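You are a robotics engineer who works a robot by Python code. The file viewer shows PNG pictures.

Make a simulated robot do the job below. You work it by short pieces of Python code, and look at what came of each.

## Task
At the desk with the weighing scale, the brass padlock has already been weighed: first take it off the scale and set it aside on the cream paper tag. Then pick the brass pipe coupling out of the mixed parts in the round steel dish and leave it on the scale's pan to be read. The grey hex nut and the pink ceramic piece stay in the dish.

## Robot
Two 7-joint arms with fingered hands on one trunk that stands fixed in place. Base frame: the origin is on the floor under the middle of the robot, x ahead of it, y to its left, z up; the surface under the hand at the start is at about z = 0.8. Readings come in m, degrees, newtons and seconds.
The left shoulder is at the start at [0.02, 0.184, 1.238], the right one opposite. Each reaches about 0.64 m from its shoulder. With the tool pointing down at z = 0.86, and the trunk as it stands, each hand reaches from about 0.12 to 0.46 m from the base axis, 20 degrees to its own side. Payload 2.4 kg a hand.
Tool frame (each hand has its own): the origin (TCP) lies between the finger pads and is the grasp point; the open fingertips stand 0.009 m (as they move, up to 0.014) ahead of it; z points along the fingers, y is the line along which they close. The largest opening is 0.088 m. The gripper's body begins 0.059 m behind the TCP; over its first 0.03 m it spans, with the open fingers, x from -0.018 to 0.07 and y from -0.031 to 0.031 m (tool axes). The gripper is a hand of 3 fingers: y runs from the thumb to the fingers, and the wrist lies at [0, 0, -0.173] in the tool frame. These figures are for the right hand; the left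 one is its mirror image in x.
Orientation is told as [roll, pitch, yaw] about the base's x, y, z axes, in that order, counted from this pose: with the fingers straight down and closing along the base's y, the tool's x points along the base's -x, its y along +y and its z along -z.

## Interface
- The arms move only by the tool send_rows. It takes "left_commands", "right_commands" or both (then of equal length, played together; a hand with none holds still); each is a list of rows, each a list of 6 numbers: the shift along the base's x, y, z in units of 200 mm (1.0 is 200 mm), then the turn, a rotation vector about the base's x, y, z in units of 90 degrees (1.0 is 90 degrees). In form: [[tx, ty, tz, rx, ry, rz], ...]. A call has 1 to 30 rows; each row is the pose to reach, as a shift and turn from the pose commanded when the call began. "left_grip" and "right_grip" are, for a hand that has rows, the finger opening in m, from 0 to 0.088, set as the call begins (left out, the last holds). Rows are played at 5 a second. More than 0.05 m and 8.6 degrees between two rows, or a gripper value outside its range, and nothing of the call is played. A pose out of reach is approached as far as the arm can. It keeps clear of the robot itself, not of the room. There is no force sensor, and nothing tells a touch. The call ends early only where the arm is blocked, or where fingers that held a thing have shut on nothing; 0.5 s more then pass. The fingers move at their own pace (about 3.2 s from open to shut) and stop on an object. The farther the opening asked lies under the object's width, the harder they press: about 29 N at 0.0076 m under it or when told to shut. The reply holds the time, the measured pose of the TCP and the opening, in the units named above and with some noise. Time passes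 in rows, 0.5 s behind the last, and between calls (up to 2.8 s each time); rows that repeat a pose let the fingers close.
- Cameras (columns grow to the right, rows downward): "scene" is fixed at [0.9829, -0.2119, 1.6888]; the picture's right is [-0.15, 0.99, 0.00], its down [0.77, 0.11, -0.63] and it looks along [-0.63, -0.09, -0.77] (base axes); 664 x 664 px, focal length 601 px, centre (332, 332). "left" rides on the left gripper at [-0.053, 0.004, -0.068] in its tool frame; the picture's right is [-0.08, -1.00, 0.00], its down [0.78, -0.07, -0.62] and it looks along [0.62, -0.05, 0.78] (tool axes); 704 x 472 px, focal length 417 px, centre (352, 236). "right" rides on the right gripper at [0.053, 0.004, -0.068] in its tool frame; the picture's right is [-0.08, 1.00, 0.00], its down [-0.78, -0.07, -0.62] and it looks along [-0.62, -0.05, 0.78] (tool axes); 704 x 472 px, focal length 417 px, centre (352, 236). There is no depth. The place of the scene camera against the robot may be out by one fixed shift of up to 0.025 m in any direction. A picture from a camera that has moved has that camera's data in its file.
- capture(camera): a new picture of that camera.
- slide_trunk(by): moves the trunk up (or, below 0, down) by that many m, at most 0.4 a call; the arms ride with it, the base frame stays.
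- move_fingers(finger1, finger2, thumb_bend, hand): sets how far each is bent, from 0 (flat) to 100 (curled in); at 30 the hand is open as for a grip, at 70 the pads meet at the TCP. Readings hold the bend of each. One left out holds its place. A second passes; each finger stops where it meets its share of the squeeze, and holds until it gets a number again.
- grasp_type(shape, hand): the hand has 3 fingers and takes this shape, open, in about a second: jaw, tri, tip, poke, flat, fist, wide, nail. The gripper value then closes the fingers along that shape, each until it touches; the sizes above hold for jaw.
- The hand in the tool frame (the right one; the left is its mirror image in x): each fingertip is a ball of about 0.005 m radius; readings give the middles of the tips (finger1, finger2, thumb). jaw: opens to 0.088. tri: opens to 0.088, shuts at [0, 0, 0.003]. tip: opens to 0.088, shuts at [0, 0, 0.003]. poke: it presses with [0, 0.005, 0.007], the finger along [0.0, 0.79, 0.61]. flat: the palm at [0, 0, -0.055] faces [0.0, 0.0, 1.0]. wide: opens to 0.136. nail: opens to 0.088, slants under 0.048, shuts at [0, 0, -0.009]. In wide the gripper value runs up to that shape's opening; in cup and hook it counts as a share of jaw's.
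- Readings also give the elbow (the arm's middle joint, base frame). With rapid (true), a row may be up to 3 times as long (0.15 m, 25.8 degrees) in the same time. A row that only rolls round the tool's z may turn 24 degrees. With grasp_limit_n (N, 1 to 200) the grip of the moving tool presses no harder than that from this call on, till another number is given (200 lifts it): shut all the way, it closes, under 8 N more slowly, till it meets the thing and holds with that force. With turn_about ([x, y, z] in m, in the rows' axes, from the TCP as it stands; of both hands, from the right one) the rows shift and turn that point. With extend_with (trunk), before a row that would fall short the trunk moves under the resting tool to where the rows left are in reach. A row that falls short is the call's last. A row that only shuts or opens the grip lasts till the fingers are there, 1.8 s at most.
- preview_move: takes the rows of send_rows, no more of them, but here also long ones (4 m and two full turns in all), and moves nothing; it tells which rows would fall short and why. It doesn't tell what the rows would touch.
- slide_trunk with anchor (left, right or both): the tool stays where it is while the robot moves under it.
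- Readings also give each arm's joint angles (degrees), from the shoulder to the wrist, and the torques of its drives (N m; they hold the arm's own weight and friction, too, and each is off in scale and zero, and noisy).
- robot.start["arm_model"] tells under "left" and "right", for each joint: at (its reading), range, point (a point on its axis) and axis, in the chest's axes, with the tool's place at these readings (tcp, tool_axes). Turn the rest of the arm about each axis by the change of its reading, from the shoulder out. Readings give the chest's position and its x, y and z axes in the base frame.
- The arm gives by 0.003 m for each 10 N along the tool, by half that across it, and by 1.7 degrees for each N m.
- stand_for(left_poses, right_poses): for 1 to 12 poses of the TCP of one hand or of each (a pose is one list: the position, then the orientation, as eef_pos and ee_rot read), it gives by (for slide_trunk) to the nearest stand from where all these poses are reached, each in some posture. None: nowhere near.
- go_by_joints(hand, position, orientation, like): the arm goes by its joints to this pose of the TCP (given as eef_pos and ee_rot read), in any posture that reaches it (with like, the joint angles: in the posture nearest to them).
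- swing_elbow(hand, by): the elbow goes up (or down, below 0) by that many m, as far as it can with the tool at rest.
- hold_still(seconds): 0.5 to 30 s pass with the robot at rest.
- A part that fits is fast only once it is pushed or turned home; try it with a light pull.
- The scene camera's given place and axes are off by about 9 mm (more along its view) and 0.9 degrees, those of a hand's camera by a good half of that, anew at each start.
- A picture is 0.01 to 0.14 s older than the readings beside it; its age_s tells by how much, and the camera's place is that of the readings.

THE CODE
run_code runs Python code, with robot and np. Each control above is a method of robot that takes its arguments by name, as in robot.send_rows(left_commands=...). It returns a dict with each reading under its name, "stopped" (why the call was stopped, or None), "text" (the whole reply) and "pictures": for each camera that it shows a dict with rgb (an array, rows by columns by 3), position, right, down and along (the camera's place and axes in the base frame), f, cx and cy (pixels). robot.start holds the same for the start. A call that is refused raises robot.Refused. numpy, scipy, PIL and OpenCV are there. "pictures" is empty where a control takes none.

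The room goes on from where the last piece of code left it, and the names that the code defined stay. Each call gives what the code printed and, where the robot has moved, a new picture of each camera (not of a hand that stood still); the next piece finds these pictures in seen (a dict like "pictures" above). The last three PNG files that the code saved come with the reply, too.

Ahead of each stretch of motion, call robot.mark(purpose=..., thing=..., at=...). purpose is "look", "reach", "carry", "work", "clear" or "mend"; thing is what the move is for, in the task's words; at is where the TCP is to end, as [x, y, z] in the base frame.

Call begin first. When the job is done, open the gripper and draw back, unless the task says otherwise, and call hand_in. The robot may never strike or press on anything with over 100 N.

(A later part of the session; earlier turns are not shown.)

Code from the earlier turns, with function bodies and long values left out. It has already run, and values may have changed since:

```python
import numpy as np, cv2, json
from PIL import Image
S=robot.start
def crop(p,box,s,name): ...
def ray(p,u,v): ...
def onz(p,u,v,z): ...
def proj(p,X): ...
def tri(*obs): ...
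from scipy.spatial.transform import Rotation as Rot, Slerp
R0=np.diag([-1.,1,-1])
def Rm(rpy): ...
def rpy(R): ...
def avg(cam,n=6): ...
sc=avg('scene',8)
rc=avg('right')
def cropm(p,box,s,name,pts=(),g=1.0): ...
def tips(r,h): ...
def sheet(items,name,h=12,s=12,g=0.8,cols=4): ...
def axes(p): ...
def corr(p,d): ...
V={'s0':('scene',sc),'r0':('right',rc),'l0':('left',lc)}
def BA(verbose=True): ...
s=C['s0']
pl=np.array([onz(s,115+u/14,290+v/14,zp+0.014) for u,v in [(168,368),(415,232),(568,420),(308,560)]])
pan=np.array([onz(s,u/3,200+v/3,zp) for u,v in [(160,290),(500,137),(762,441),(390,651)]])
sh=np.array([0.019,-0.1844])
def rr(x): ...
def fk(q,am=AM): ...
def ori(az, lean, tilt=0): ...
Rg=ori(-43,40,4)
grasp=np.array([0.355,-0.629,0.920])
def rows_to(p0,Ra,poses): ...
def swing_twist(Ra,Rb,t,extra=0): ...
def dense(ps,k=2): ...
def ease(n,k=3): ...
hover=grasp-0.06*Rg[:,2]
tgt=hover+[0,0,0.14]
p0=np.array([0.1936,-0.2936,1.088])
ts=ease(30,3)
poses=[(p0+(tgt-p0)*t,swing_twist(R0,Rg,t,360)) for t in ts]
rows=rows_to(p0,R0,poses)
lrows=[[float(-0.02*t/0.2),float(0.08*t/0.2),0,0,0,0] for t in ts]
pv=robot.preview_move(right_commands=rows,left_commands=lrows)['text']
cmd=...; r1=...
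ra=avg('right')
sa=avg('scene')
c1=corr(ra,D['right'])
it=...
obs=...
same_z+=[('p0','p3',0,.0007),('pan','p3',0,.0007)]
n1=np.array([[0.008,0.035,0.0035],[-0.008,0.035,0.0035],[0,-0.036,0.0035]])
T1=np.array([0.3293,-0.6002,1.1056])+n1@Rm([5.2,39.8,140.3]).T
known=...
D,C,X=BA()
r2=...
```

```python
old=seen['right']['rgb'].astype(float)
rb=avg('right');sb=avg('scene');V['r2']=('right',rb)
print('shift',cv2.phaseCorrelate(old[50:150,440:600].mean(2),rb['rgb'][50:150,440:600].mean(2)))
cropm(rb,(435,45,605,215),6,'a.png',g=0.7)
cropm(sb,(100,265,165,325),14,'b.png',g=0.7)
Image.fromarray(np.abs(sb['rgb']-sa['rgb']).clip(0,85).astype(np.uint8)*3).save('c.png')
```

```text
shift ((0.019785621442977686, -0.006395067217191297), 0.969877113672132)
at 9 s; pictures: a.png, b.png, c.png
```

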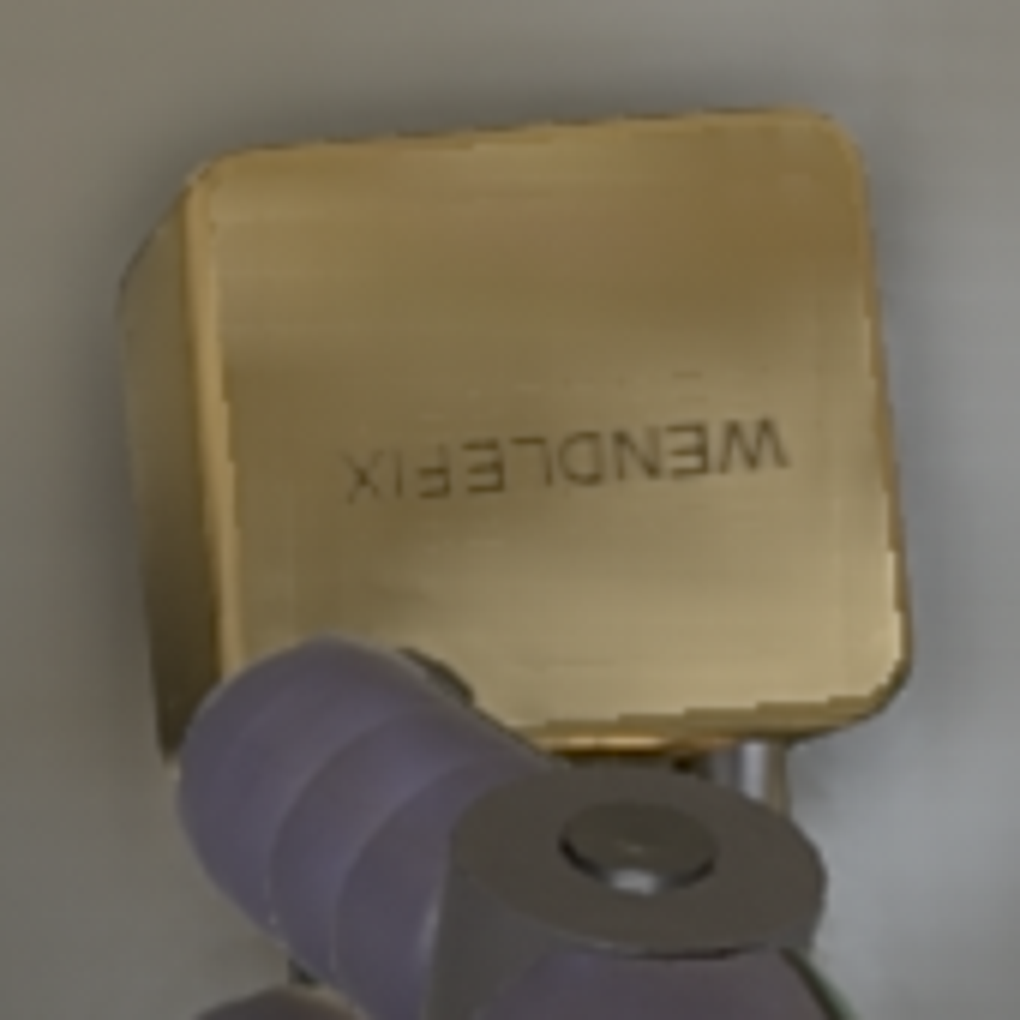

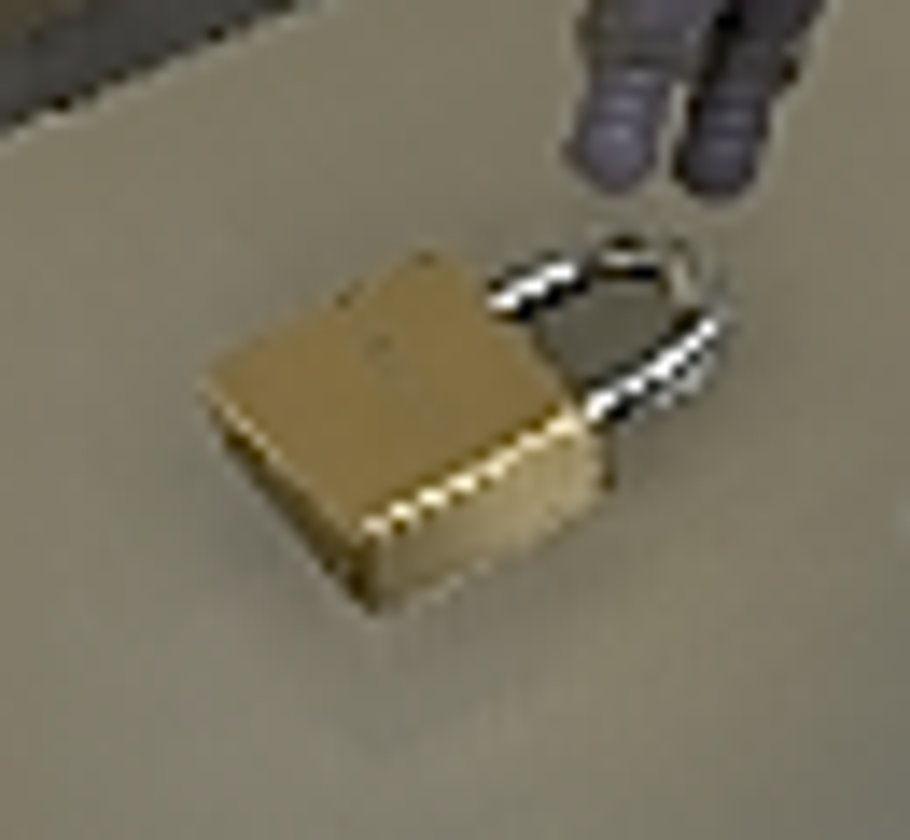

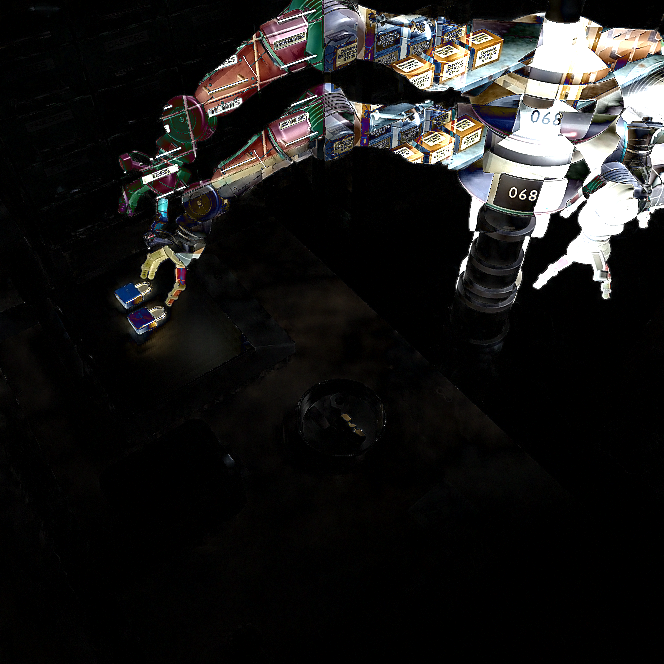

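```python
c1=C['r1'];c2=corr(rb,D['right'])
def hp(p): 
    g=p['rgb'].mean(2);return cv2.GaussianBlur(g,(0,0),1)-cv2.GaussianBlur(g,(0,0),6)
def ortho(c,img,z,ctr,half=0.05,n=250):
    g=np.linspace(-half,half,n);XX,YY=np.meshgrid(g,g);P=np.stack([XX+ctr[0],YY+ctr[1],np.full_like(XX,z)],-1)-c['position']
    w=P@c['along'];return cv2.remap(img.astype(np.float32),(c['cx']-.5+c['f']*(P@c['right'])/w).astype(np.float32),(c['cy']-.5+c['f']*(P@c['down'])/w).astype(np.float32),cv2.INTER_CUBIC)
def blob(p,u,v,h=4):
    H=hp(p);u=int(u);v=int(v);w=H[v-h:v+h+1,u-h:u+h+1];w=np.maximum(w-0.5*w.max(),0);yy,xx=np.mgrid[v-h:v+h+1,u-h:u+h+1]
    return ((w*xx).sum()/w.sum()+.5,(w*yy).sum()/w.sum()+.5)
it=[]
for q in [(209,100),(213,24),(111,24),(217,46),(92,61),(175,108)]:
    b=blob(rb,*q,5);a=blob(ra,*proj(c1,onz(c2,*b,0.9045)),3);it+=[('1',ra,a),('2',rb,b)];print(a,b,tri((c1,*a),(c2,*b)))
sheet(it,'a.png')
cs=[(435+u/6,45+v/6) for u,v in [(186,160),(860,102),(922,730),(232,778)]]
for z in (0.916,0.918,0.92):
    pl2=np.array([onz(c2,*q,z) for q in cs]);pl1=np.array([onz(c1,280+u/8,130+v/8,z) for u,v in [(197,146),(672,136),(683,568),(203,581)]])
    print(z,pl2.mean(0),proj(C['s0'],pl2.mean(0)),[round(np.linalg.norm(pl2[i]-pl2[i-1]),4) for i in range(4)],[round(np.linalg.norm(pl1[i]-pl1[i-1]),4) for i in range(4)])
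d=pl2[0]+pl2[1]-pl2[2]-pl2[3];print(np.degrees(np.arctan2(d[1],d[0])))
d=pl2[0]+pl2[3]-pl2[2]-pl2[1];print(np.degrees(np.arctan2(d[1],d[0]))-90)
pl2=np.array([onz(c2,*q,0.918) for q in cs])
cropm(rb,(435,45,605,215),6,'b.png',[proj(c2,x) for x in list(pl2)+list(pl2-[0,0,0.013])],g=0.7)
d=pl2.mean(0)[:2]-sh;print(np.linalg.norm(d),np.degrees(np.arctan2(d[1],d[0])))
```

```text
(np.float64(274.50519924121403), np.float64(170.5182670028534)) (np.float64(211.21010293283305), np.float64(99.86455774613965)) (array([ 0.3948, -0.6046,  0.9122]), [0.00012929788646715666, 0.00012929788646712912])
(np.float64(273.6027617825921), np.float64(133.52812416219197)) (np.float64(209.90292586113324), np.float64(28.48666631913626)) (array([ 0.4131, -0.6227,  0.9115]), [0.00016998374343510668, 0.0001699837434349628])
(np.float64(220.63416721770784), np.float64(134.0473137211661)) (np.float64(111.62166106823041), np.float64(28.19685117265098)) (array([ 0.4403, -0.5981,  0.9082]), [0.0005663169142833695, 0.0005663169142835732])
(np.float64(276.61618655668394), np.float64(142.26035733937627)) (np.float64(215.9457954469892), np.float64(46.525140669083896)) (array([ 0.4078, -0.6198,  0.9101]), [0.00023447138177755514, 0.00023447138177737288])
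(np.float64(209.79778867154633), np.float64(153.76241163459247)) (np.float64(92.38090848560208), np.float64(65.76664876711865)) (array([ 0.4371, -0.5831,  0.9062]), [0.0008189359028931832, 0.0008189359028934003])
(np.float64(253.27201193496424), np.float64(171.0174451773762)) (np.float64(175.42321720457363), np.float64(103.49999999999999)) (array([ 0.4075, -0.5945,  0.9032]), [0.00016481968086365457, 0.0001648196808638414])
0.916 [ 0.3101 -0.6753  0.916 ] [127.6942 295.1326] [np.float64(0.036), np.float64(0.0398), np.float64(0.0369), np.float64(0.0404)] [np.float64(0.037), np.float64(0.0404), np.float64(0.0369), np.float64(0.0407)]
0.918 [ 0.3103 -0.6742  0.918 ] [127.9414 294.5066] [np.float64(0.0355), np.float64(0.0392), np.float64(0.0364), np.float64(0.0399)] [np.float64(0.0368), np.float64(0.0401), np.float64(0.0366), np.float64(0.0404)]
0.92 [ 0.3105 -0.6731  0.92  ] [128.1895 293.8784] [np.float64(0.035), np.float64(0.0387), np.float64(0.0359), np.float64(0.0393)] [np.float64(0.0365), np.float64(0.0398), np.float64(0.0364), np.float64(0.0401)]
-42.11185723133157
-41.64784500014619
0.5698679030403078 -59.260216362726375
at 9 s; pictures: a.png, b.png
```

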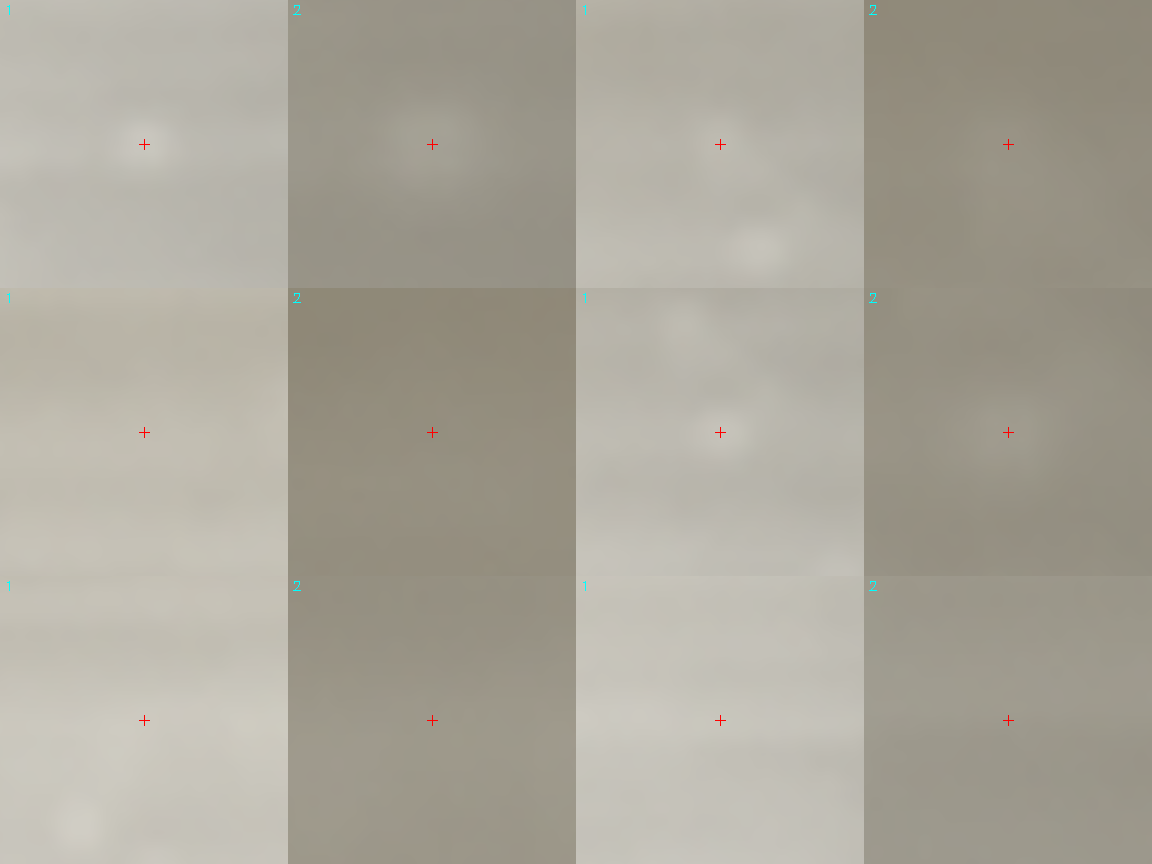

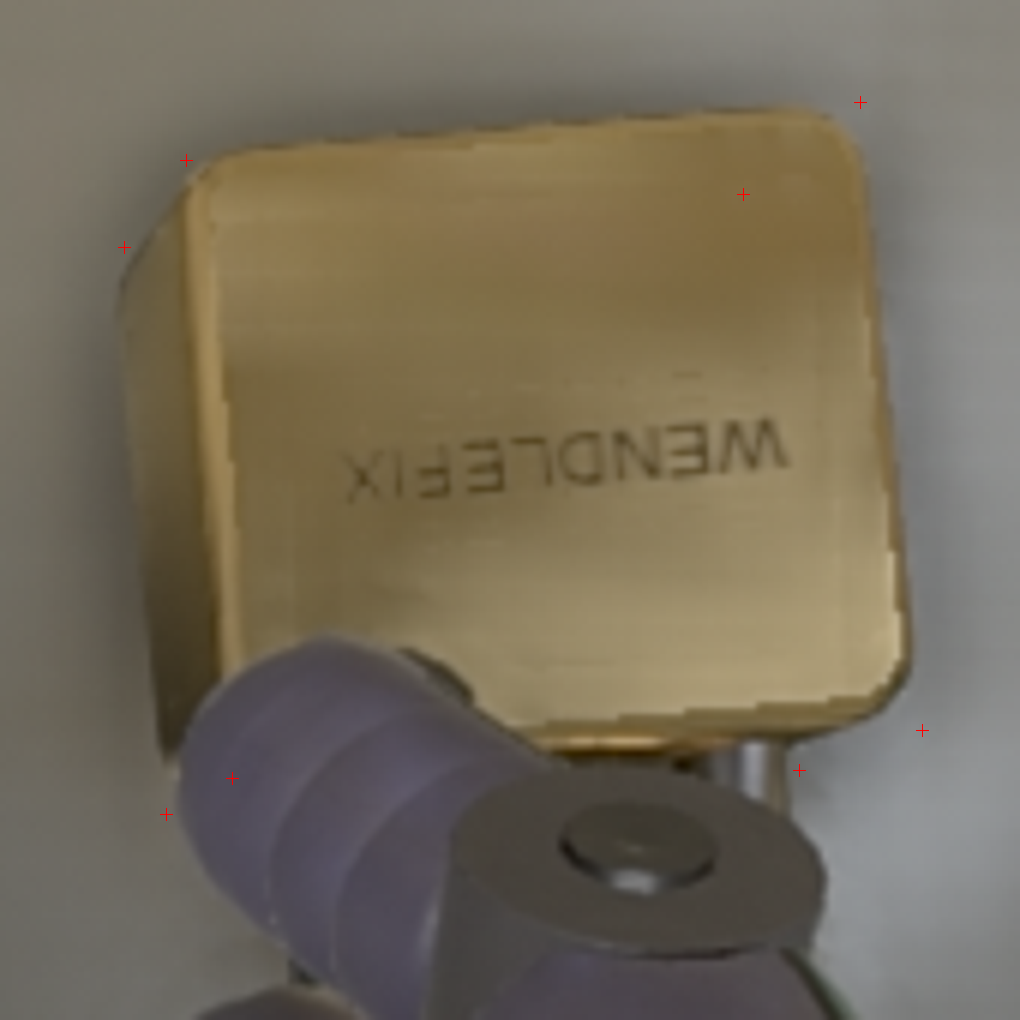

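```python
ms=[]
for rd,p in ((S,rc),(r1,ra),(r2,rb)):
    R=Rm(rd['right_ee_rot']);ms.append((R.T@(p['position']-np.array(rd['right_eef_pos'])),R.T@axes(p)));print(ms[-1][0],Rot.from_matrix(ms[-1][1]).as_rotvec(degrees=True))
mp=np.mean([m[0] for m in ms],0);mR=Rot.from_matrix([m[1] for m in ms]).mean().as_matrix()
def camat(p,pos,R):
    q=dict(p);q['position']=np.array(pos)+R@mp;q['right'],q['down'],q['along']=(R@mR).T;return q
Rm12=Rm([5.27,39.77,140.35]);pm=np.array([0.3295,-0.6003,1.1054])
V['r1']=('right',camat(ra,pm,Rm12));V['r2']=('right',camat(rb,pm-[0,0,0.14],Rm12))
D,C,X=BA(False);c1,c2=corr(V['r1'][1],D['right']),corr(V['r2'][1],D['right'])
for a,b in [((274.5,170.52),(211.21,99.86)),((276.62,142.26),(215.95,46.53))]: print(tri((c1,*a),(c2,*b)))
print(X['p3'],X['pl'],X['tagA'])
# pan front edge in both views
def prof(p,u,v0,v1): return p['rgb'][v0:v1,u-3:u+4].mean((1,2))
for (p,c,us,v0,v1) in ((ra,c1,(280,),350,370),(rb,c2,(225,),445,470)):
    for u in us:
        g=prof(p,u,v0,v1);d=-np.diff(g);i=d.argmax();w=d[i-1:i+2];v=v0+i+1+(w[2]-w[0])/w.sum();print(u,v,[onz(c,u+.5,v,z)@[0.707,-0.707,0] for z in (0.9,0.905,0.91)])
h1,h2=hp(ra),hp(rb)
for z in np.arange(0.898,0.914,0.002):
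    a=ortho(c1,h1,z,(0.40,-0.605),0.018,100);b=cv2.GaussianBlur(ortho(c2,h2,z,(0.40,-0.605),0.018,100),(0,0),2)
    print(round(z,3),np.corrcoef(a.ravel(),b.ravel())[0,1])
print(tri((C['s0'],128.1,292.9),(c2,*np.mean(cs,0))))
```

```text
[ 0.052   0.0049 -0.0687] [-29.0635 -31.5565  90.9029]
[ 0.0531  0.0052 -0.0676] [-29.172  -31.615   91.0112]
[ 0.0534  0.0046 -0.068 ] [-29.057  -31.5613  91.0826]
(array([ 0.3961, -0.605 ,  0.9074]), [2.3703232804272662e-05, 2.3703232804548452e-05])
(array([ 0.4091, -0.6205,  0.9062]), [2.549048521799339e-05, 2.549048521797069e-05])
[ 0.543  -0.5901  0.9038] [ 0.3618 -0.6306  0.9201] [ 0.5869 -0.1548  0.8012]
280 358.0347876785541 [np.float64(0.5758124448573285), np.float64(0.5771077709734674), np.float64(0.5784030970896062)]
225 457.046294158393 [np.float64(0.5761667236368897), np.float64(0.5785955443083493), np.float64(0.5810243649798087)]
0.898 0.24761388343658672
0.9 0.4023907797252398
0.902 0.569945593447093
0.904 0.7218323992882377
0.906 0.8185291864818078
0.908 0.838008123898045
0.91 0.7758023277507528
0.912 0.6511392644737406
0.914 0.48645076446658037
(array([ 0.3096, -0.6729,  0.9214]), [0.0003943302158223037, 0.00039433021582246323])
at 9 s; pictures: none, as the robot has not moved
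```

```python
from scipy.interpolate import CubicSpline
def bez(P,t):
    P=[np.array(p,float) for p in P]
    while len(P)>1: P=[a+(b-a)*t for a,b in zip(P[:-1],P[1:])]
    return P[0]
def curve(ctrl,Rb,n,k=3,rt=(0,1),start=None):
    pa,Ra=start or cmd
    tt=np.linspace(0,1,400);pp=np.array([bez([pa]+list(ctrl),t) for t in tt]);L=np.r_[0,np.cumsum(np.linalg.norm(np.diff(pp,axis=0),axis=1))];L/=L[-1]
    sl=Slerp([0,1],Rot.from_matrix([Ra,Rb]));out=[]
    for e in ease(n,k):
        out.append((np.array([np.interp(e,L,pp[:,i]) for i in range(3)]),sl(float(np.clip((e-rt[0])/(rt[1]-rt[0]),0,1))).as_matrix()))
    return out
def brief(r):
    for l in r['text'].split('\n'):
        if not l.startswith('left') and 'chest axes' not in l: print(l)
    print('stopped',r['stopped'])
def play(poses,**kw):
    rows=rows_to(cmd[0],cmd[1],poses)
    pv=robot.preview_move(right_commands=rows)['text']
    if 'every row is in reach' not in pv: raise RuntimeError(pv)
    r=robot.send_rows(right_commands=rows,**kw);cmd[0],cmd[1]=np.array(poses[-1][0]),poses[-1][1]
    brief(r);print('cmd',cmd[0],rpy(cmd[1]));return r
ZP=0.906
Rg=ori(-42.5,42,4)
ctr=np.array([0.3098,-0.673,0]);dr=np.array([np.cos(np.radians(-42)),np.sin(np.radians(-42)),0])
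def grasp_for(ctr,R,zs,h=0.007):
    g=ctr-0.001*dr-R@[0,-0.0005,0.004];g[2]=zs+h-(R@[-0.008,0.025,0.004])[2];return g
grasp=grasp_for(ctr,Rg,ZP);pre=grasp-0.028*Rg[:,2]
cmd[0]=tgt-[0,0,0.14]
print(grasp,pre,np.linalg.norm(grasp-0.173*Rg[:,2]-np.r_[sh,1.0975]))
print(robot.preview_move(right_commands=rows_to(cmd[0],cmd[1],[(pre,Rg),(grasp,Rg)]))['text'])
robot.mark(purpose='reach',thing='brass padlock',at=[float(x) for x in grasp])
r3=play(curve([grasp-0.05*Rg[:,2],pre],Rg,7,2))
```

```text
[ 0.3069 -0.6707  0.9196] [ 0.2941 -0.657   0.9403] 0.4551923223723932
every row is in reach
right fingertips at the last pose, as now bent (base frame): [[0.29, -0.702, 0.924], [0.281, -0.695, 0.913], [0.333, -0.646, 0.915]]
time_s: 10.7
right_eef_pos: [0.294, -0.6588, 0.9393]
right_ee_rot: [5.2, 41.7, 140.8]
right_grip_width: 0.0601
right_shape: jaw
right_bend: [43.0, 43.0, 43.0]
right_fingertips: [[0.0084, 0.0349, 0.0035], [-0.0078, 0.0349, 0.0041], [-0.0002, -0.0365, 0.0025]]
right_joint angles: [122.4, 50.7, -45.3, 52.0, 60.2, -26.9, 28.3]
right_joint torques: [4.49, -3.13, -0.33, -2.08, 0.08, 0.2, -0.02]
right_elbow: [0.1453, -0.3841, 1.156]
right joints allow a turn about the tool's z of: [150.0, -260.0]
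trunk travel left (down, up): [-0.311, 0.519]
chest position: [0.0003, 0.0001, 1.0972]
stopped None
cmd [ 0.2941 -0.657   0.9403] [  5.3755  41.8745 141.094 ]
at 11 s; pictures: scene, right
```

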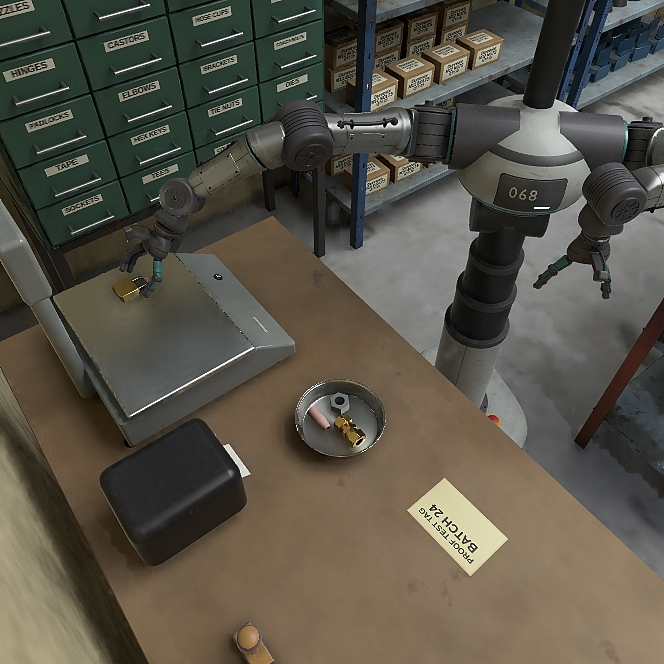

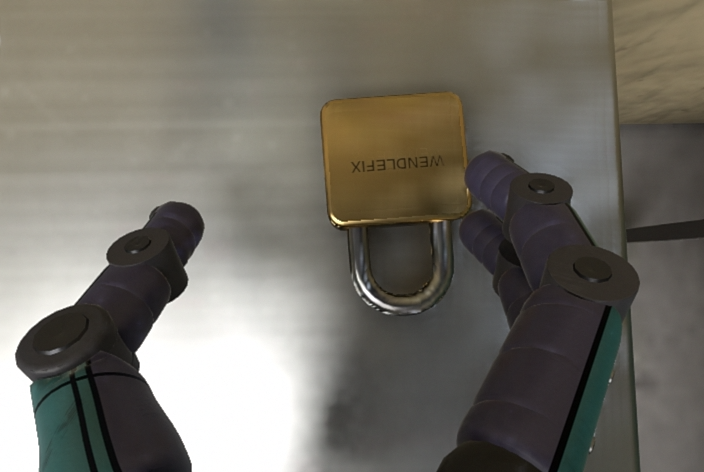

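```python
r3a=avg('right',3)
r4=robot.hold_still(seconds=0.5);brief(r4)
r3b=avg('right');s3=avg('scene')
print(r3a['position'],r3b['position'])
print('shift',cv2.phaseCorrelate(r3a['rgb'][80:240,310:460].mean(2),r3b['rgb'][80:240,310:460].mean(2)))
print('bg',cv2.phaseCorrelate(r3a['rgb'][0:160,580:704].mean(2),r3b['rgb'][0:160,580:704].mean(2)))
cropm(r3b,(305,75,485,245),6,'a.png',g=0.7)
cropm(s3,(100,255,165,315),14,'b.png',g=0.7)
```

```text
time_s: 11.2
right_eef_pos: [0.2935, -0.6592, 0.9388]
right_ee_rot: [5.3, 41.7, 140.7]
right_grip_width: 0.0601
right_shape: jaw
right_bend: [43.0, 43.0, 43.0]
right_fingertips: [[0.0084, 0.0349, 0.0035], [-0.0078, 0.0349, 0.0041], [-0.0002, -0.0365, 0.0025]]
right_joint angles: [122.4, 50.9, -45.2, 52.0, 60.2, -26.9, 28.1]
right_joint torques: [4.21, -4.01, -0.53, -1.94, 0.07, 0.15, 0.01]
right_elbow: [0.1454, -0.383, 1.1556]
trunk travel left (down, up): [-0.311, 0.519]
chest position: [0.0004, -0.0, 1.0972]
stopped None
[ 0.2908 -0.6533  1.0267] [ 0.2903 -0.6537  1.0262]
shift ((-2.984880795840823, -0.81139588264476), 0.8276953002792116)
bg ((-0.10649609413107441, -0.02643144049382329), 0.9210386453019821)
at 11 s; pictures: scene, a.png, b.png
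```

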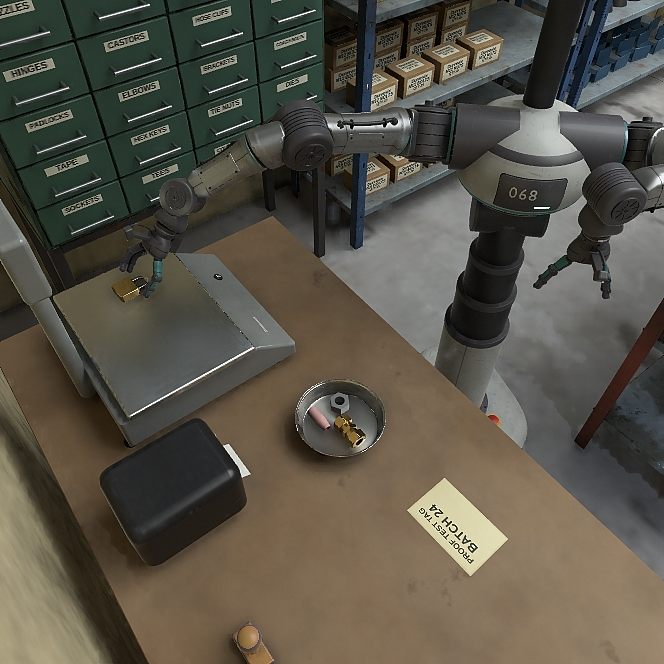

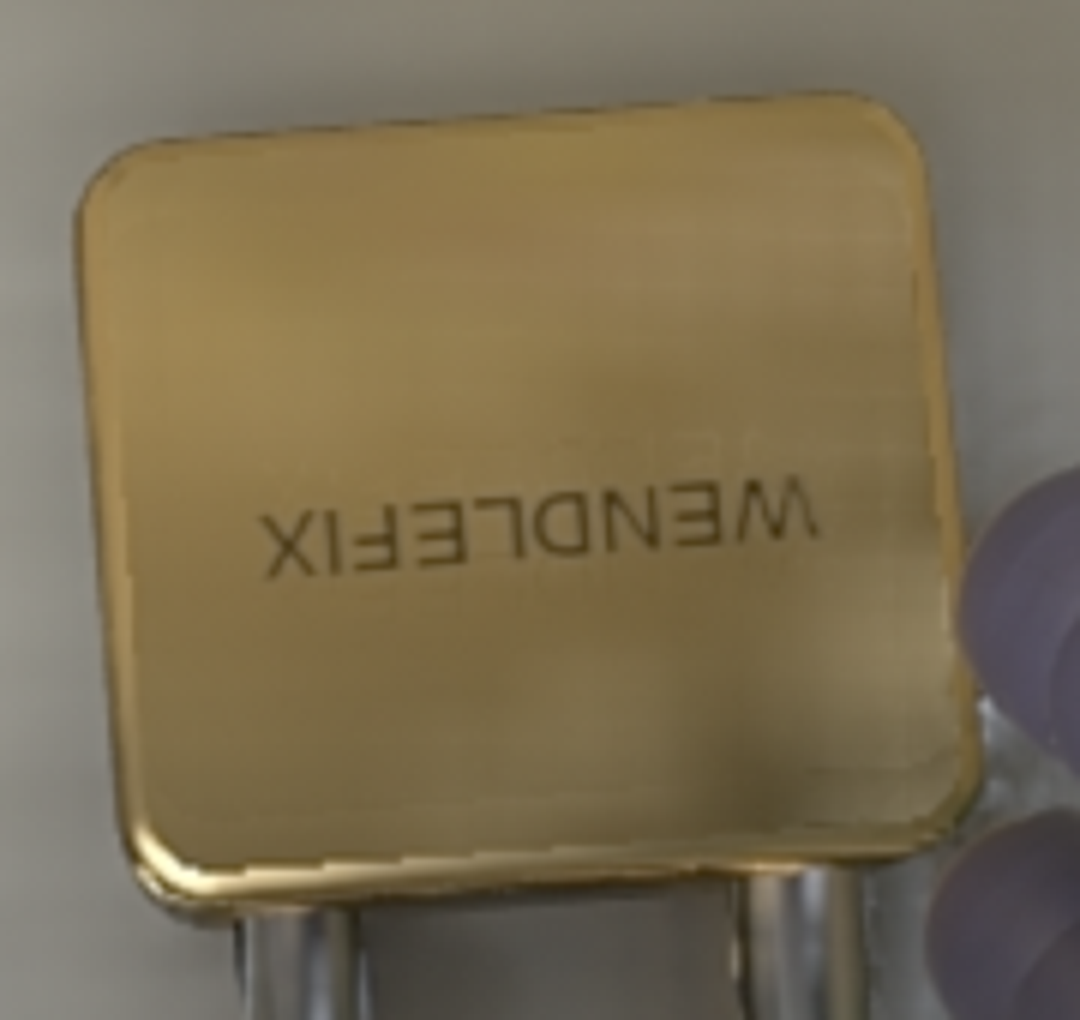

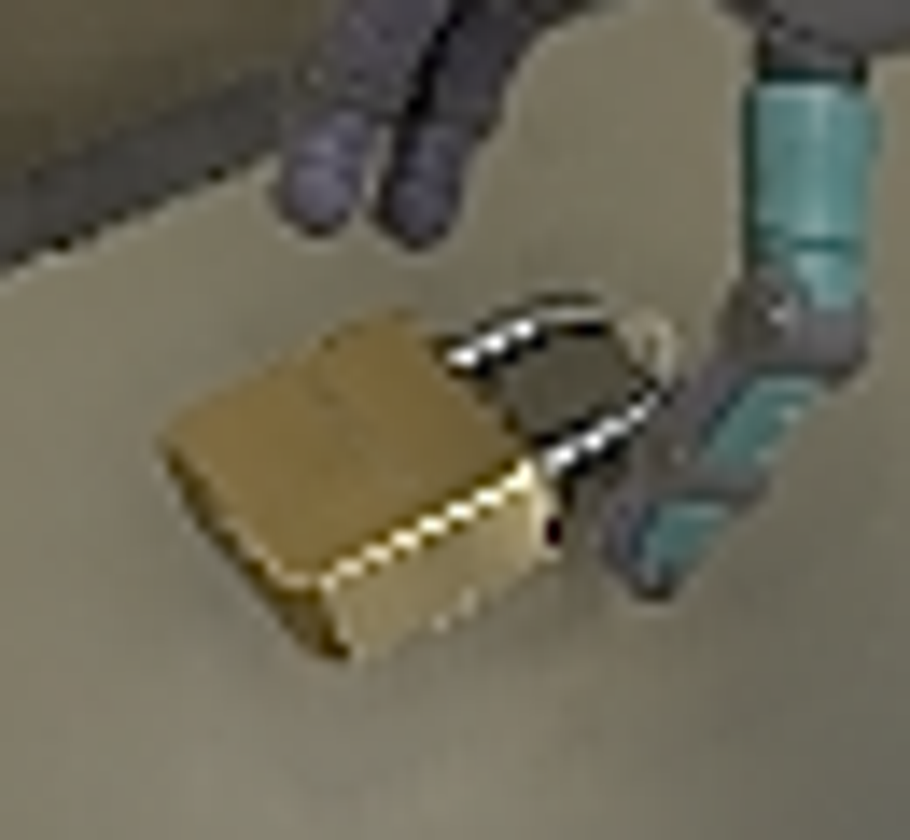

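```python
c3=corr(r3b,D['right'])
cs3=[(305+u/6,75+v/6) for u,v in [(68,146),(922,86),(992,850),(126,906)]]
print(tri((C['s0'],100+348/14,255+452/14),(c3,*np.mean(cs3,0))))
for z in (0.919,0.921):
    pl3=np.array([onz(c3,*q,z) for q in cs3]);print(z,pl3.mean(0),[round(np.linalg.norm(pl3[i]-pl3[i-1]),4) for i in range(4)])
d=pl3[0]+pl3[1]-pl3[2]-pl3[3];print(np.degrees(np.arctan2(d[1],d[0])))
pl3=np.array([onz(c3,*q,0.920) for q in cs3]);ctr=pl3.mean(0)
meas=(np.array([0.2936,-0.6591,0.9389]),Rm([5.27,41.7,140.75]))
for az,ln in((-42.5,42),(-43.5,43),(-44,43)):
    R=ori(az,ln,4);g=grasp_for(ctr,R,ZP);print(az,ln,g,np.linalg.norm(g-0.173*R[:,2]-np.r_[sh,1.0975]))
    print(robot.preview_move(right_commands=rows_to(*meas,[(g,R)]))['text'])
print(robot.preview_move(right_commands=[[0,0,0,0,0,0]])['text'],tips(r4,'right'))
```

```text
(array([ 0.2968, -0.6844,  0.9211]), [0.00023006430492354888, 0.00023006430492336419])
0.919 [ 0.2971 -0.6853  0.919 ] [np.float64(0.0355), np.float64(0.04), np.float64(0.036), np.float64(0.0398)]
0.921 [ 0.2969 -0.6848  0.921 ] [np.float64(0.0349), np.float64(0.0393), np.float64(0.0354), np.float64(0.0391)]
-41.816906747040775
-42.5 42 [ 0.2941 -0.6828  0.9196] 0.46025596285437975
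every row is in reach
right fingertips at the last pose, as now bent (base frame): [[0.278, -0.712, 0.926], [0.269, -0.705, 0.915], [0.321, -0.656, 0.916]]
-43.5 43 [ 0.2941 -0.6827  0.9196] 0.45779840298435054
every row is in reach
right fingertips at the last pose, as now bent (base frame): [[0.278, -0.712, 0.926], [0.269, -0.705, 0.915], [0.321, -0.656, 0.916]]
-44 43 [ 0.2941 -0.6827  0.9196] 0.45749731208178934
every row is in reach
right fingertips at the last pose, as now bent (base frame): [[0.277, -0.712, 0.926], [0.269, -0.704, 0.915], [0.322, -0.656, 0.916]]
every row is in reach
right fingertips at the last pose, as now bent (base frame): [[0.278, -0.689, 0.945], [0.268, -0.681, 0.934], [0.32, -0.632, 0.935]] [[ 0.2763 -0.6904  0.9442]
 [ 0.2672 -0.6831  0.933 ]
 [ 0.3193 -0.6336  0.9343]]
at 11 s; pictures: scene
```

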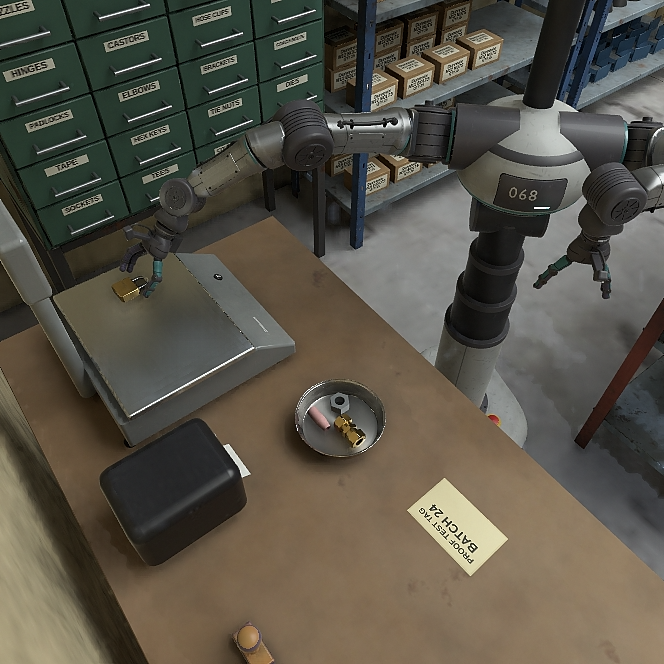

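```python
Rg=ori(-43.5,43,4);grasp=grasp_for(ctr,Rg,ZP)+[0,0,0.0006]
robot.mark(purpose='reach',thing='brass padlock',at=[float(x) for x in grasp])
r5=play(curve([grasp-0.024*Rg[:,2],grasp],Rg,7,3))
```

```text
time_s: 12.9
right_eef_pos: [0.2942, -0.6819, 0.9205]
right_ee_rot: [5.7, 42.8, 140.6]
right_grip_width: 0.0601
right_shape: jaw
right_bend: [43.0, 43.0, 43.0]
right_fingertips: [[0.0084, 0.0349, 0.0035], [-0.0078, 0.0349, 0.0041], [-0.0002, -0.0365, 0.0025]]
right_joint angles: [101.6, 57.4, -37.5, 29.6, 59.9, -33.5, 39.5]
right_joint torques: [3.76, -1.09, -0.3, -1.95, 0.15, 0.07, 0.04]
right_elbow: [0.1365, -0.3958, 1.0987]
right joints allow a turn about the tool's z of: [130.0, -230.0]
trunk travel left (down, up): [-0.311, 0.519]
chest position: [0.0004, 0.0001, 1.0972]
stopped None
cmd [ 0.2941 -0.6827  0.9202] [  5.4616  42.87   140.2218]
at 13 s; pictures: scene, right
```

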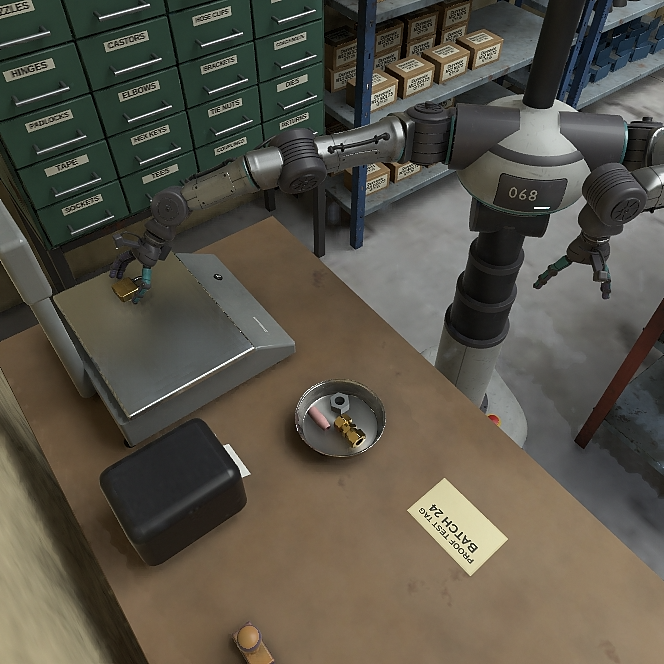

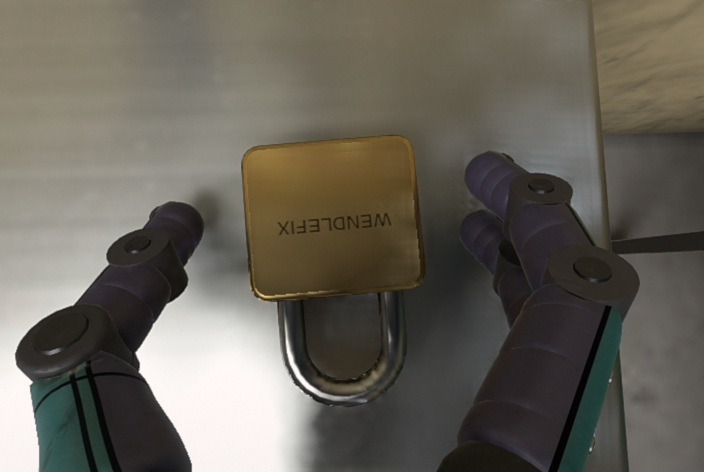

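```python
g5=avg('right',3)
print(tips(r5,'right'))
r6=robot.send_rows(right_commands=[[0,0,0,0,0,0]],right_grip=0.032,grasp_limit_n=18);brief(r6);print(tips(r6,'right'))
```

```text
[[ 0.2767 -0.7129  0.9262]
 [ 0.2678 -0.7057  0.9148]
 [ 0.3202 -0.6566  0.9159]]
time_s: 14.4
right_eef_pos: [0.2939, -0.682, 0.9206]
right_ee_rot: [5.8, 42.8, 140.6]
right_grip_width: 0.0329
right_shape: jaw
right_bend: [58.0, 55.0, 53.0]
right_fingertips: [[0.0081, 0.0195, 0.0025], [-0.0075, 0.0223, 0.0038], [-0.0003, -0.0241, 0.0017]]
right_joint angles: [101.6, 57.4, -37.5, 29.6, 59.9, -33.5, 39.4]
right_joint torques: [4.27, -1.97, -0.53, -1.56, 0.05, 0.07, 0.02]
right_elbow: [0.1349, -0.3954, 1.102]
right joints allow a turn about the tool's z of: [130.0, -230.0]
trunk travel left (down, up): [-0.311, 0.519]
chest position: [0.0002, 0.0002, 1.0972]
stopped None
[[ 0.2863 -0.7012  0.9257]
 [ 0.2761 -0.6966  0.9144]
 [ 0.311  -0.6652  0.9174]]
at 14 s; pictures: scene, right
```

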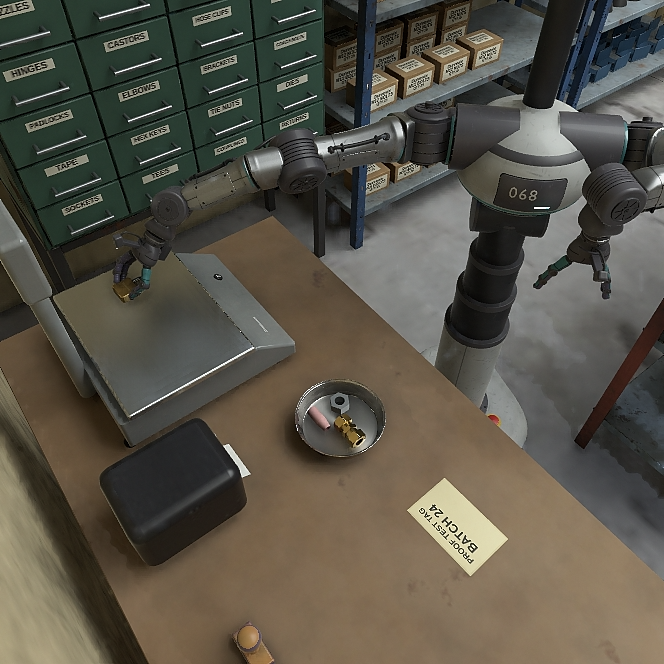

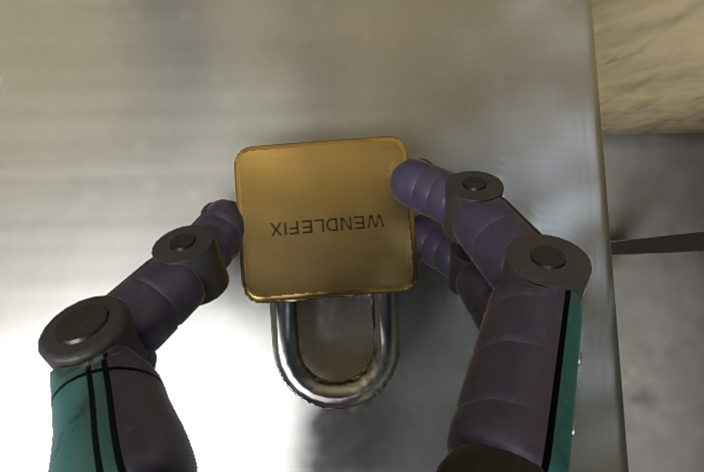

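```python
g6=avg('right',3)
tag=np.array([onz(C['s0'],390+u/6,460+v/6,X['tagA'][2]) for u,v in [(100,302),(327,104),(711,474),(483,699)]]);print(tag,tag.mean(0))
place=np.array([0.586,-0.083,0.816])
robot.mark(purpose='carry',thing='brass padlock',at=[float(x) for x in place])
r7=play(curve([grasp+[0,0,0.018],grasp+[0.002,0.008,0.028]],Rg,6,3))
```

```text
[[ 0.5867 -0.1548  0.8012]
 [ 0.5227 -0.098   0.8012]
 [ 0.61   -0.0009  0.8012]
 [ 0.6733 -0.0577  0.8012]] [ 0.5982 -0.0779  0.8012]
time_s: 16.0
right_eef_pos: [0.2961, -0.6752, 0.9477]
right_ee_rot: [5.7, 42.8, 140.6]
right_grip_width: 0.0335
right_shape: jaw
right_bend: [58.0, 55.0, 52.0]
right_fingertips: [[0.0086, 0.0181, 0.0034], [-0.0075, 0.0213, 0.003], [0.0001, -0.0257, 0.0027]]
right_joint angles: [115.8, 53.4, -44.7, 41.0, 57.9, -31.5, 35.9]
right_joint torques: [4.46, -3.7, -0.66, -2.38, 0.19, 0.27, -0.03]
right_elbow: [0.1445, -0.3867, 1.1392]
right joints allow a turn about the tool's z of: [140.0, -250.0]
trunk travel left (down, up): [-0.311, 0.519]
chest position: [0.0004, -0.0, 1.0972]
stopped None
cmd [ 0.2961 -0.6747  0.9482] [  5.4616  42.87   140.2218]
at 16 s; pictures: scene, right
```

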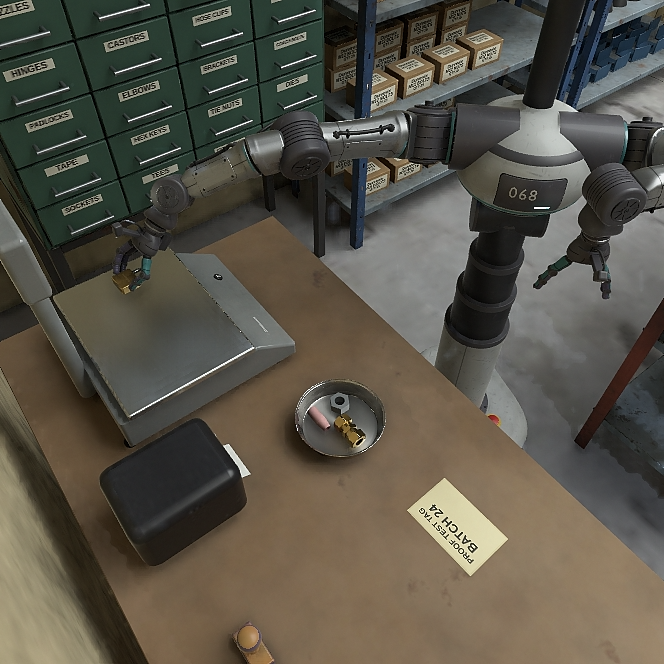

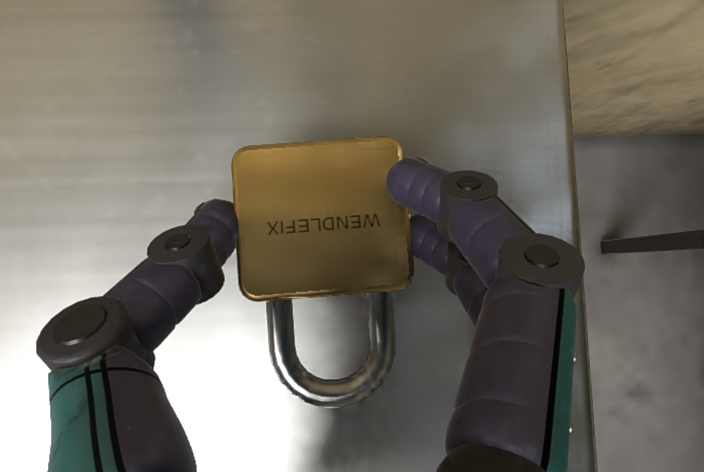

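```python
Rp=ori(21,43,4);place=np.array([0.584,-0.086,0.816])
above=np.array([0.577,-0.089,0.966])
robot.mark(purpose='carry',thing='brass padlock',at=[float(x) for x in place])
r8=play(curve([cmd[0]+[0.02,0.04,0.022],above-[0.1,0.2,0],above],Rp,26,6))
```

```text
time_s: 21.8
right_eef_pos: [0.5755, -0.0905, 0.9653]
right_ee_rot: [5.7, 42.8, -155.2]
right_grip_width: 0.0334
right_shape: jaw
right_bend: [58.0, 55.0, 52.0]
right_fingertips: [[0.0086, 0.0181, 0.0034], [-0.0075, 0.0213, 0.003], [0.0001, -0.0257, 0.0027]]
right_joint angles: [108.7, -16.9, -23.1, 43.6, 55.7, -30.5, 46.2]
right_joint torques: [8.78, 0.2, -0.72, -2.37, 0.16, 0.31, 0.02]
right_elbow: [0.2474, -0.1232, 1.1496]
right joints allow a turn about the tool's z of: [130.0, -260.0]
trunk travel left (down, up): [-0.311, 0.519]
chest position: [0.0003, -0.0001, 1.0972]
stopped None
cmd [ 0.577 -0.089  0.966] [   5.4616   42.87   -155.2782]
at 22 s; pictures: scene, right
```

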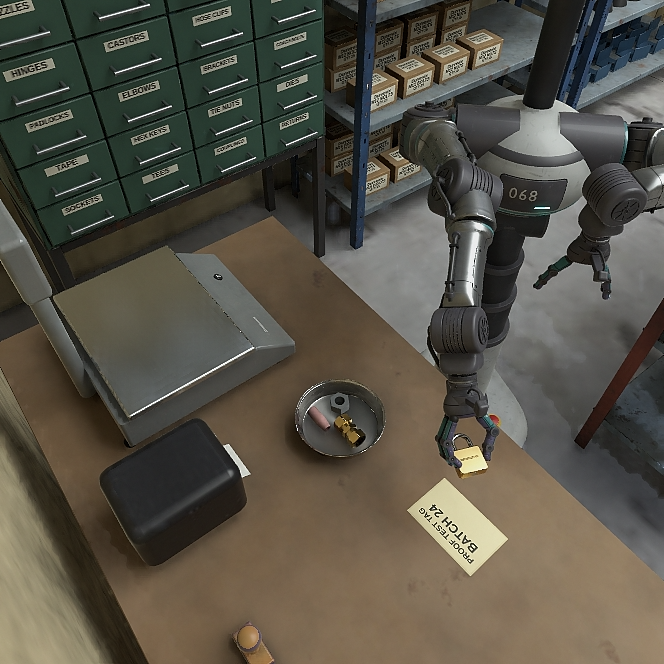

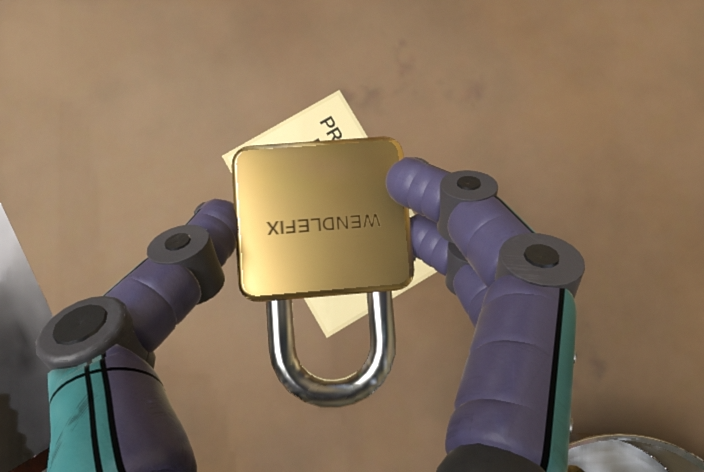

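```python
r8a=avg('right');V['r8']=('right',r8a);V['r3']=('right',r3b)
it=[('B',sc,(444.5,477.3)),('B',r8a,(328,337.5)),('C',sc,(508.5,539)),('C',r8a,(222,156.5)),('D',sc,(470.5,576.5)),('D',r8a,(340,89.5))]
sheet(it,'a.png')
```

```text
at 22 s; pictures: a.png
```

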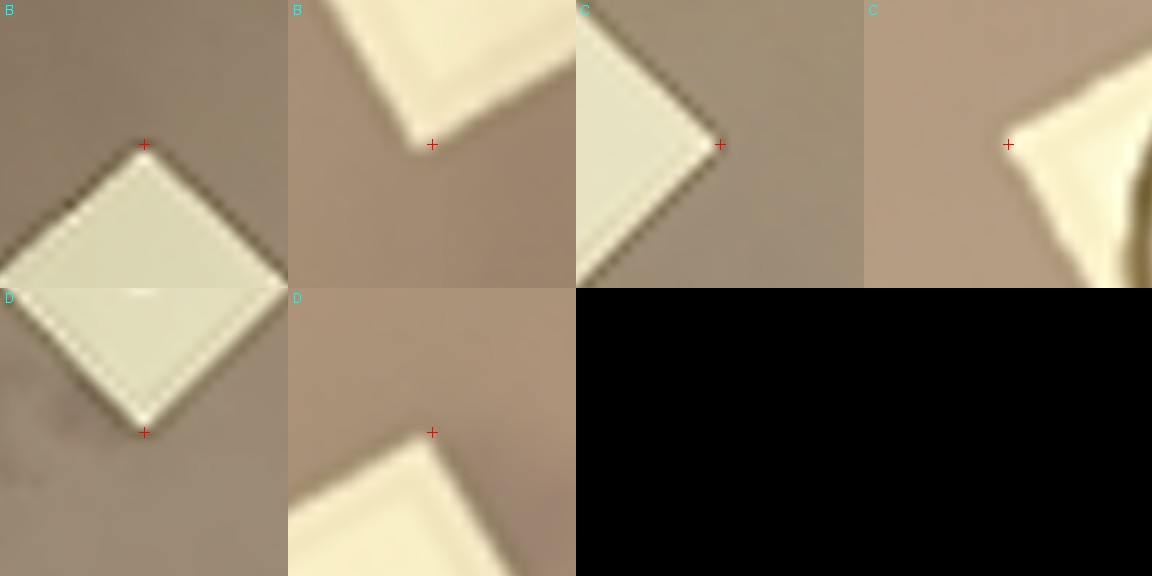

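```python
obs+=[('s0','tagB',(444.5,477.3),.4),('r8','tagB',(326.6,338.7),.5),('s0','tagC',(508.6,539),.4),('r8','tagC',(221.2,155.9),.5),('s0','tagD',(470.5,576.5),.4),('r8','tagD',(339.5,89.4),.5),
('s0','pl3',(100+348/14,255+452/14),.6),('r3','pl3',tuple(np.mean(cs3,0)),1.)]
same_z+=[('tagA',k,0,.0002) for k in('tagB','tagC','tagD')]
D,C,X=BA()
if abs(X['tagB'][2]-0.801)<0.004:
    r9=robot.slide_trunk(by=-0.128);brief(r9);cmd[0]=cmd[0]-[0,0,0.128]
```

```text
cost 11.763347691702773
scene [-0.0096 -0.0012 -0.0015  0.0094  0.0094  0.0036] [0.003  0.0032 0.0012 0.0035 0.003  0.0012]
right [ 0.0037  0.001  -0.0068 -0.0043  0.0049 -0.0023] [0.0006 0.0006 0.0008 0.0019 0.0018 0.0022]
left [ 0.0023 -0.0039 -0.0065  0.0053  0.0085 -0.0042] [0.001  0.001  0.0014 0.0044 0.0033 0.0049]
G [ 0.3145 -0.43    0.8654] [0.0005 0.0005 0.0011] [(0.1, 0.2), (0.2, 0.0)]
T [ 0.1959 -0.5483  0.8688] [0.0014 0.0008 0.0026] [(-0.2, 0.2), (0.0, 0.2)]
nut [ 0.4217 -0.2819  0.8312] [0.0007 0.0006 0.0012] [(-0.2, -0.1), (0.1, -0.1), (-0.1, -0.1)]
p0 [ 0.3211 -0.8123  0.9038] [0.0011 0.0014 0.0013] [(-0.1, -0.4), (-0.2, -0.0)]
p3 [ 0.543  -0.5905  0.9039] [0.001  0.0009 0.0011] [(-0.4, -0.2), (-0.3, 0.3)]
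pan [ 0.3849 -0.4326  0.9041] [0.0011 0.001  0.0011] [(-0.1, 0.3), (0.0, -0.4)]
papA [ 0.5843 -0.3965  0.848 ] [0.0008 0.0007 0.0012] [(0.1, 0.0), (-0.1, 0.0)]
papB [ 0.5368 -0.4437  0.8482] [0.0007 0.0006 0.001 ] [(0.0, -0.0), (0.2, 0.2), (0.1, -0.0)]
pl [ 0.3616 -0.6306  0.9201] [0.0007 0.0007 0.0017] [(0.5, -0.1), (0.1, -0.3)]
pl3 [ 0.2966 -0.6842  0.9211] [0.0007 0.0009 0.0018] [(-0.2, -0.0), (-0.0, 0.1)]
scale [ 0.3158 -0.3787  0.8415] [0.0015 0.0013 0.0025] [(0.3, 0.1), (-0.2, 0.0)]
tagA [ 0.588  -0.1551  0.8018] [0.001  0.0007 0.0013] [(0.1, -0.0), (-0.1, 0.0)]
tagB [ 0.5244 -0.0981  0.8018] [0.0007 0.0006 0.0013] [(0.1, 0.2), (0.1, 0.1)]
tagC [ 0.6116 -0.0014  0.8018] [0.0008 0.0008 0.0013] [(-0.1, -0.0), (-0.1, -0.0)]
tagD [ 0.6748 -0.0585  0.8018] [0.0009 0.0007 0.0013] [(-0.1, 0.0), (-0.1, 0.0)]
tc [-0.0798 -0.5018  0.801 ] [0.0031 0.0019 0.0016] [(0.2, -0.3), (0.2, -0.2)]
x [ 0.2862 -0.4567  0.8657] [0.0005 0.0006 0.0011] [(-0.1, -0.1), (-0.2, -0.0)]
[(-0.2, -0.3), (-0.5, -0.1), (-0.5, -0.2), (0.7, -0.3), (1.3, -2.8), (-1.8, -3.2), (0.7, -0.5), (-1.6, -0.9), (3.0, -1.1), (-0.3, 1.1), (-0.2, 0.4), (0.3, 0.2), (0.5, 0.3), (-0.1, -0.5), (0.3, 2.9), (1.4, 1.0)]
time_s: 23.9
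right_eef_pos: [0.5769, -0.0896, 0.8384]
right_ee_rot: [5.7, 42.9, -155.3]
right_grip_width: 0.0334
right_shape: jaw
right_bend: [58.0, 55.0, 52.0]
right_fingertips: [[0.0086, 0.0181, 0.0034], [-0.0075, 0.0213, 0.003], [0.0001, -0.0257, 0.0027]]
right_joint angles: [108.2, -17.3, -24.9, 43.0, 57.6, -31.4, 46.1]
right_joint torques: [8.36, 0.88, -0.7, -2.39, 0.13, 0.35, -0.02]
right_elbow: [0.2457, -0.1255, 1.0198]
trunk travel left (down, up): [-0.183, 0.647]
chest position: [-0.0004, -0.0002, 0.9699]
stopped None
at 24 s; pictures: scene, right, left
```

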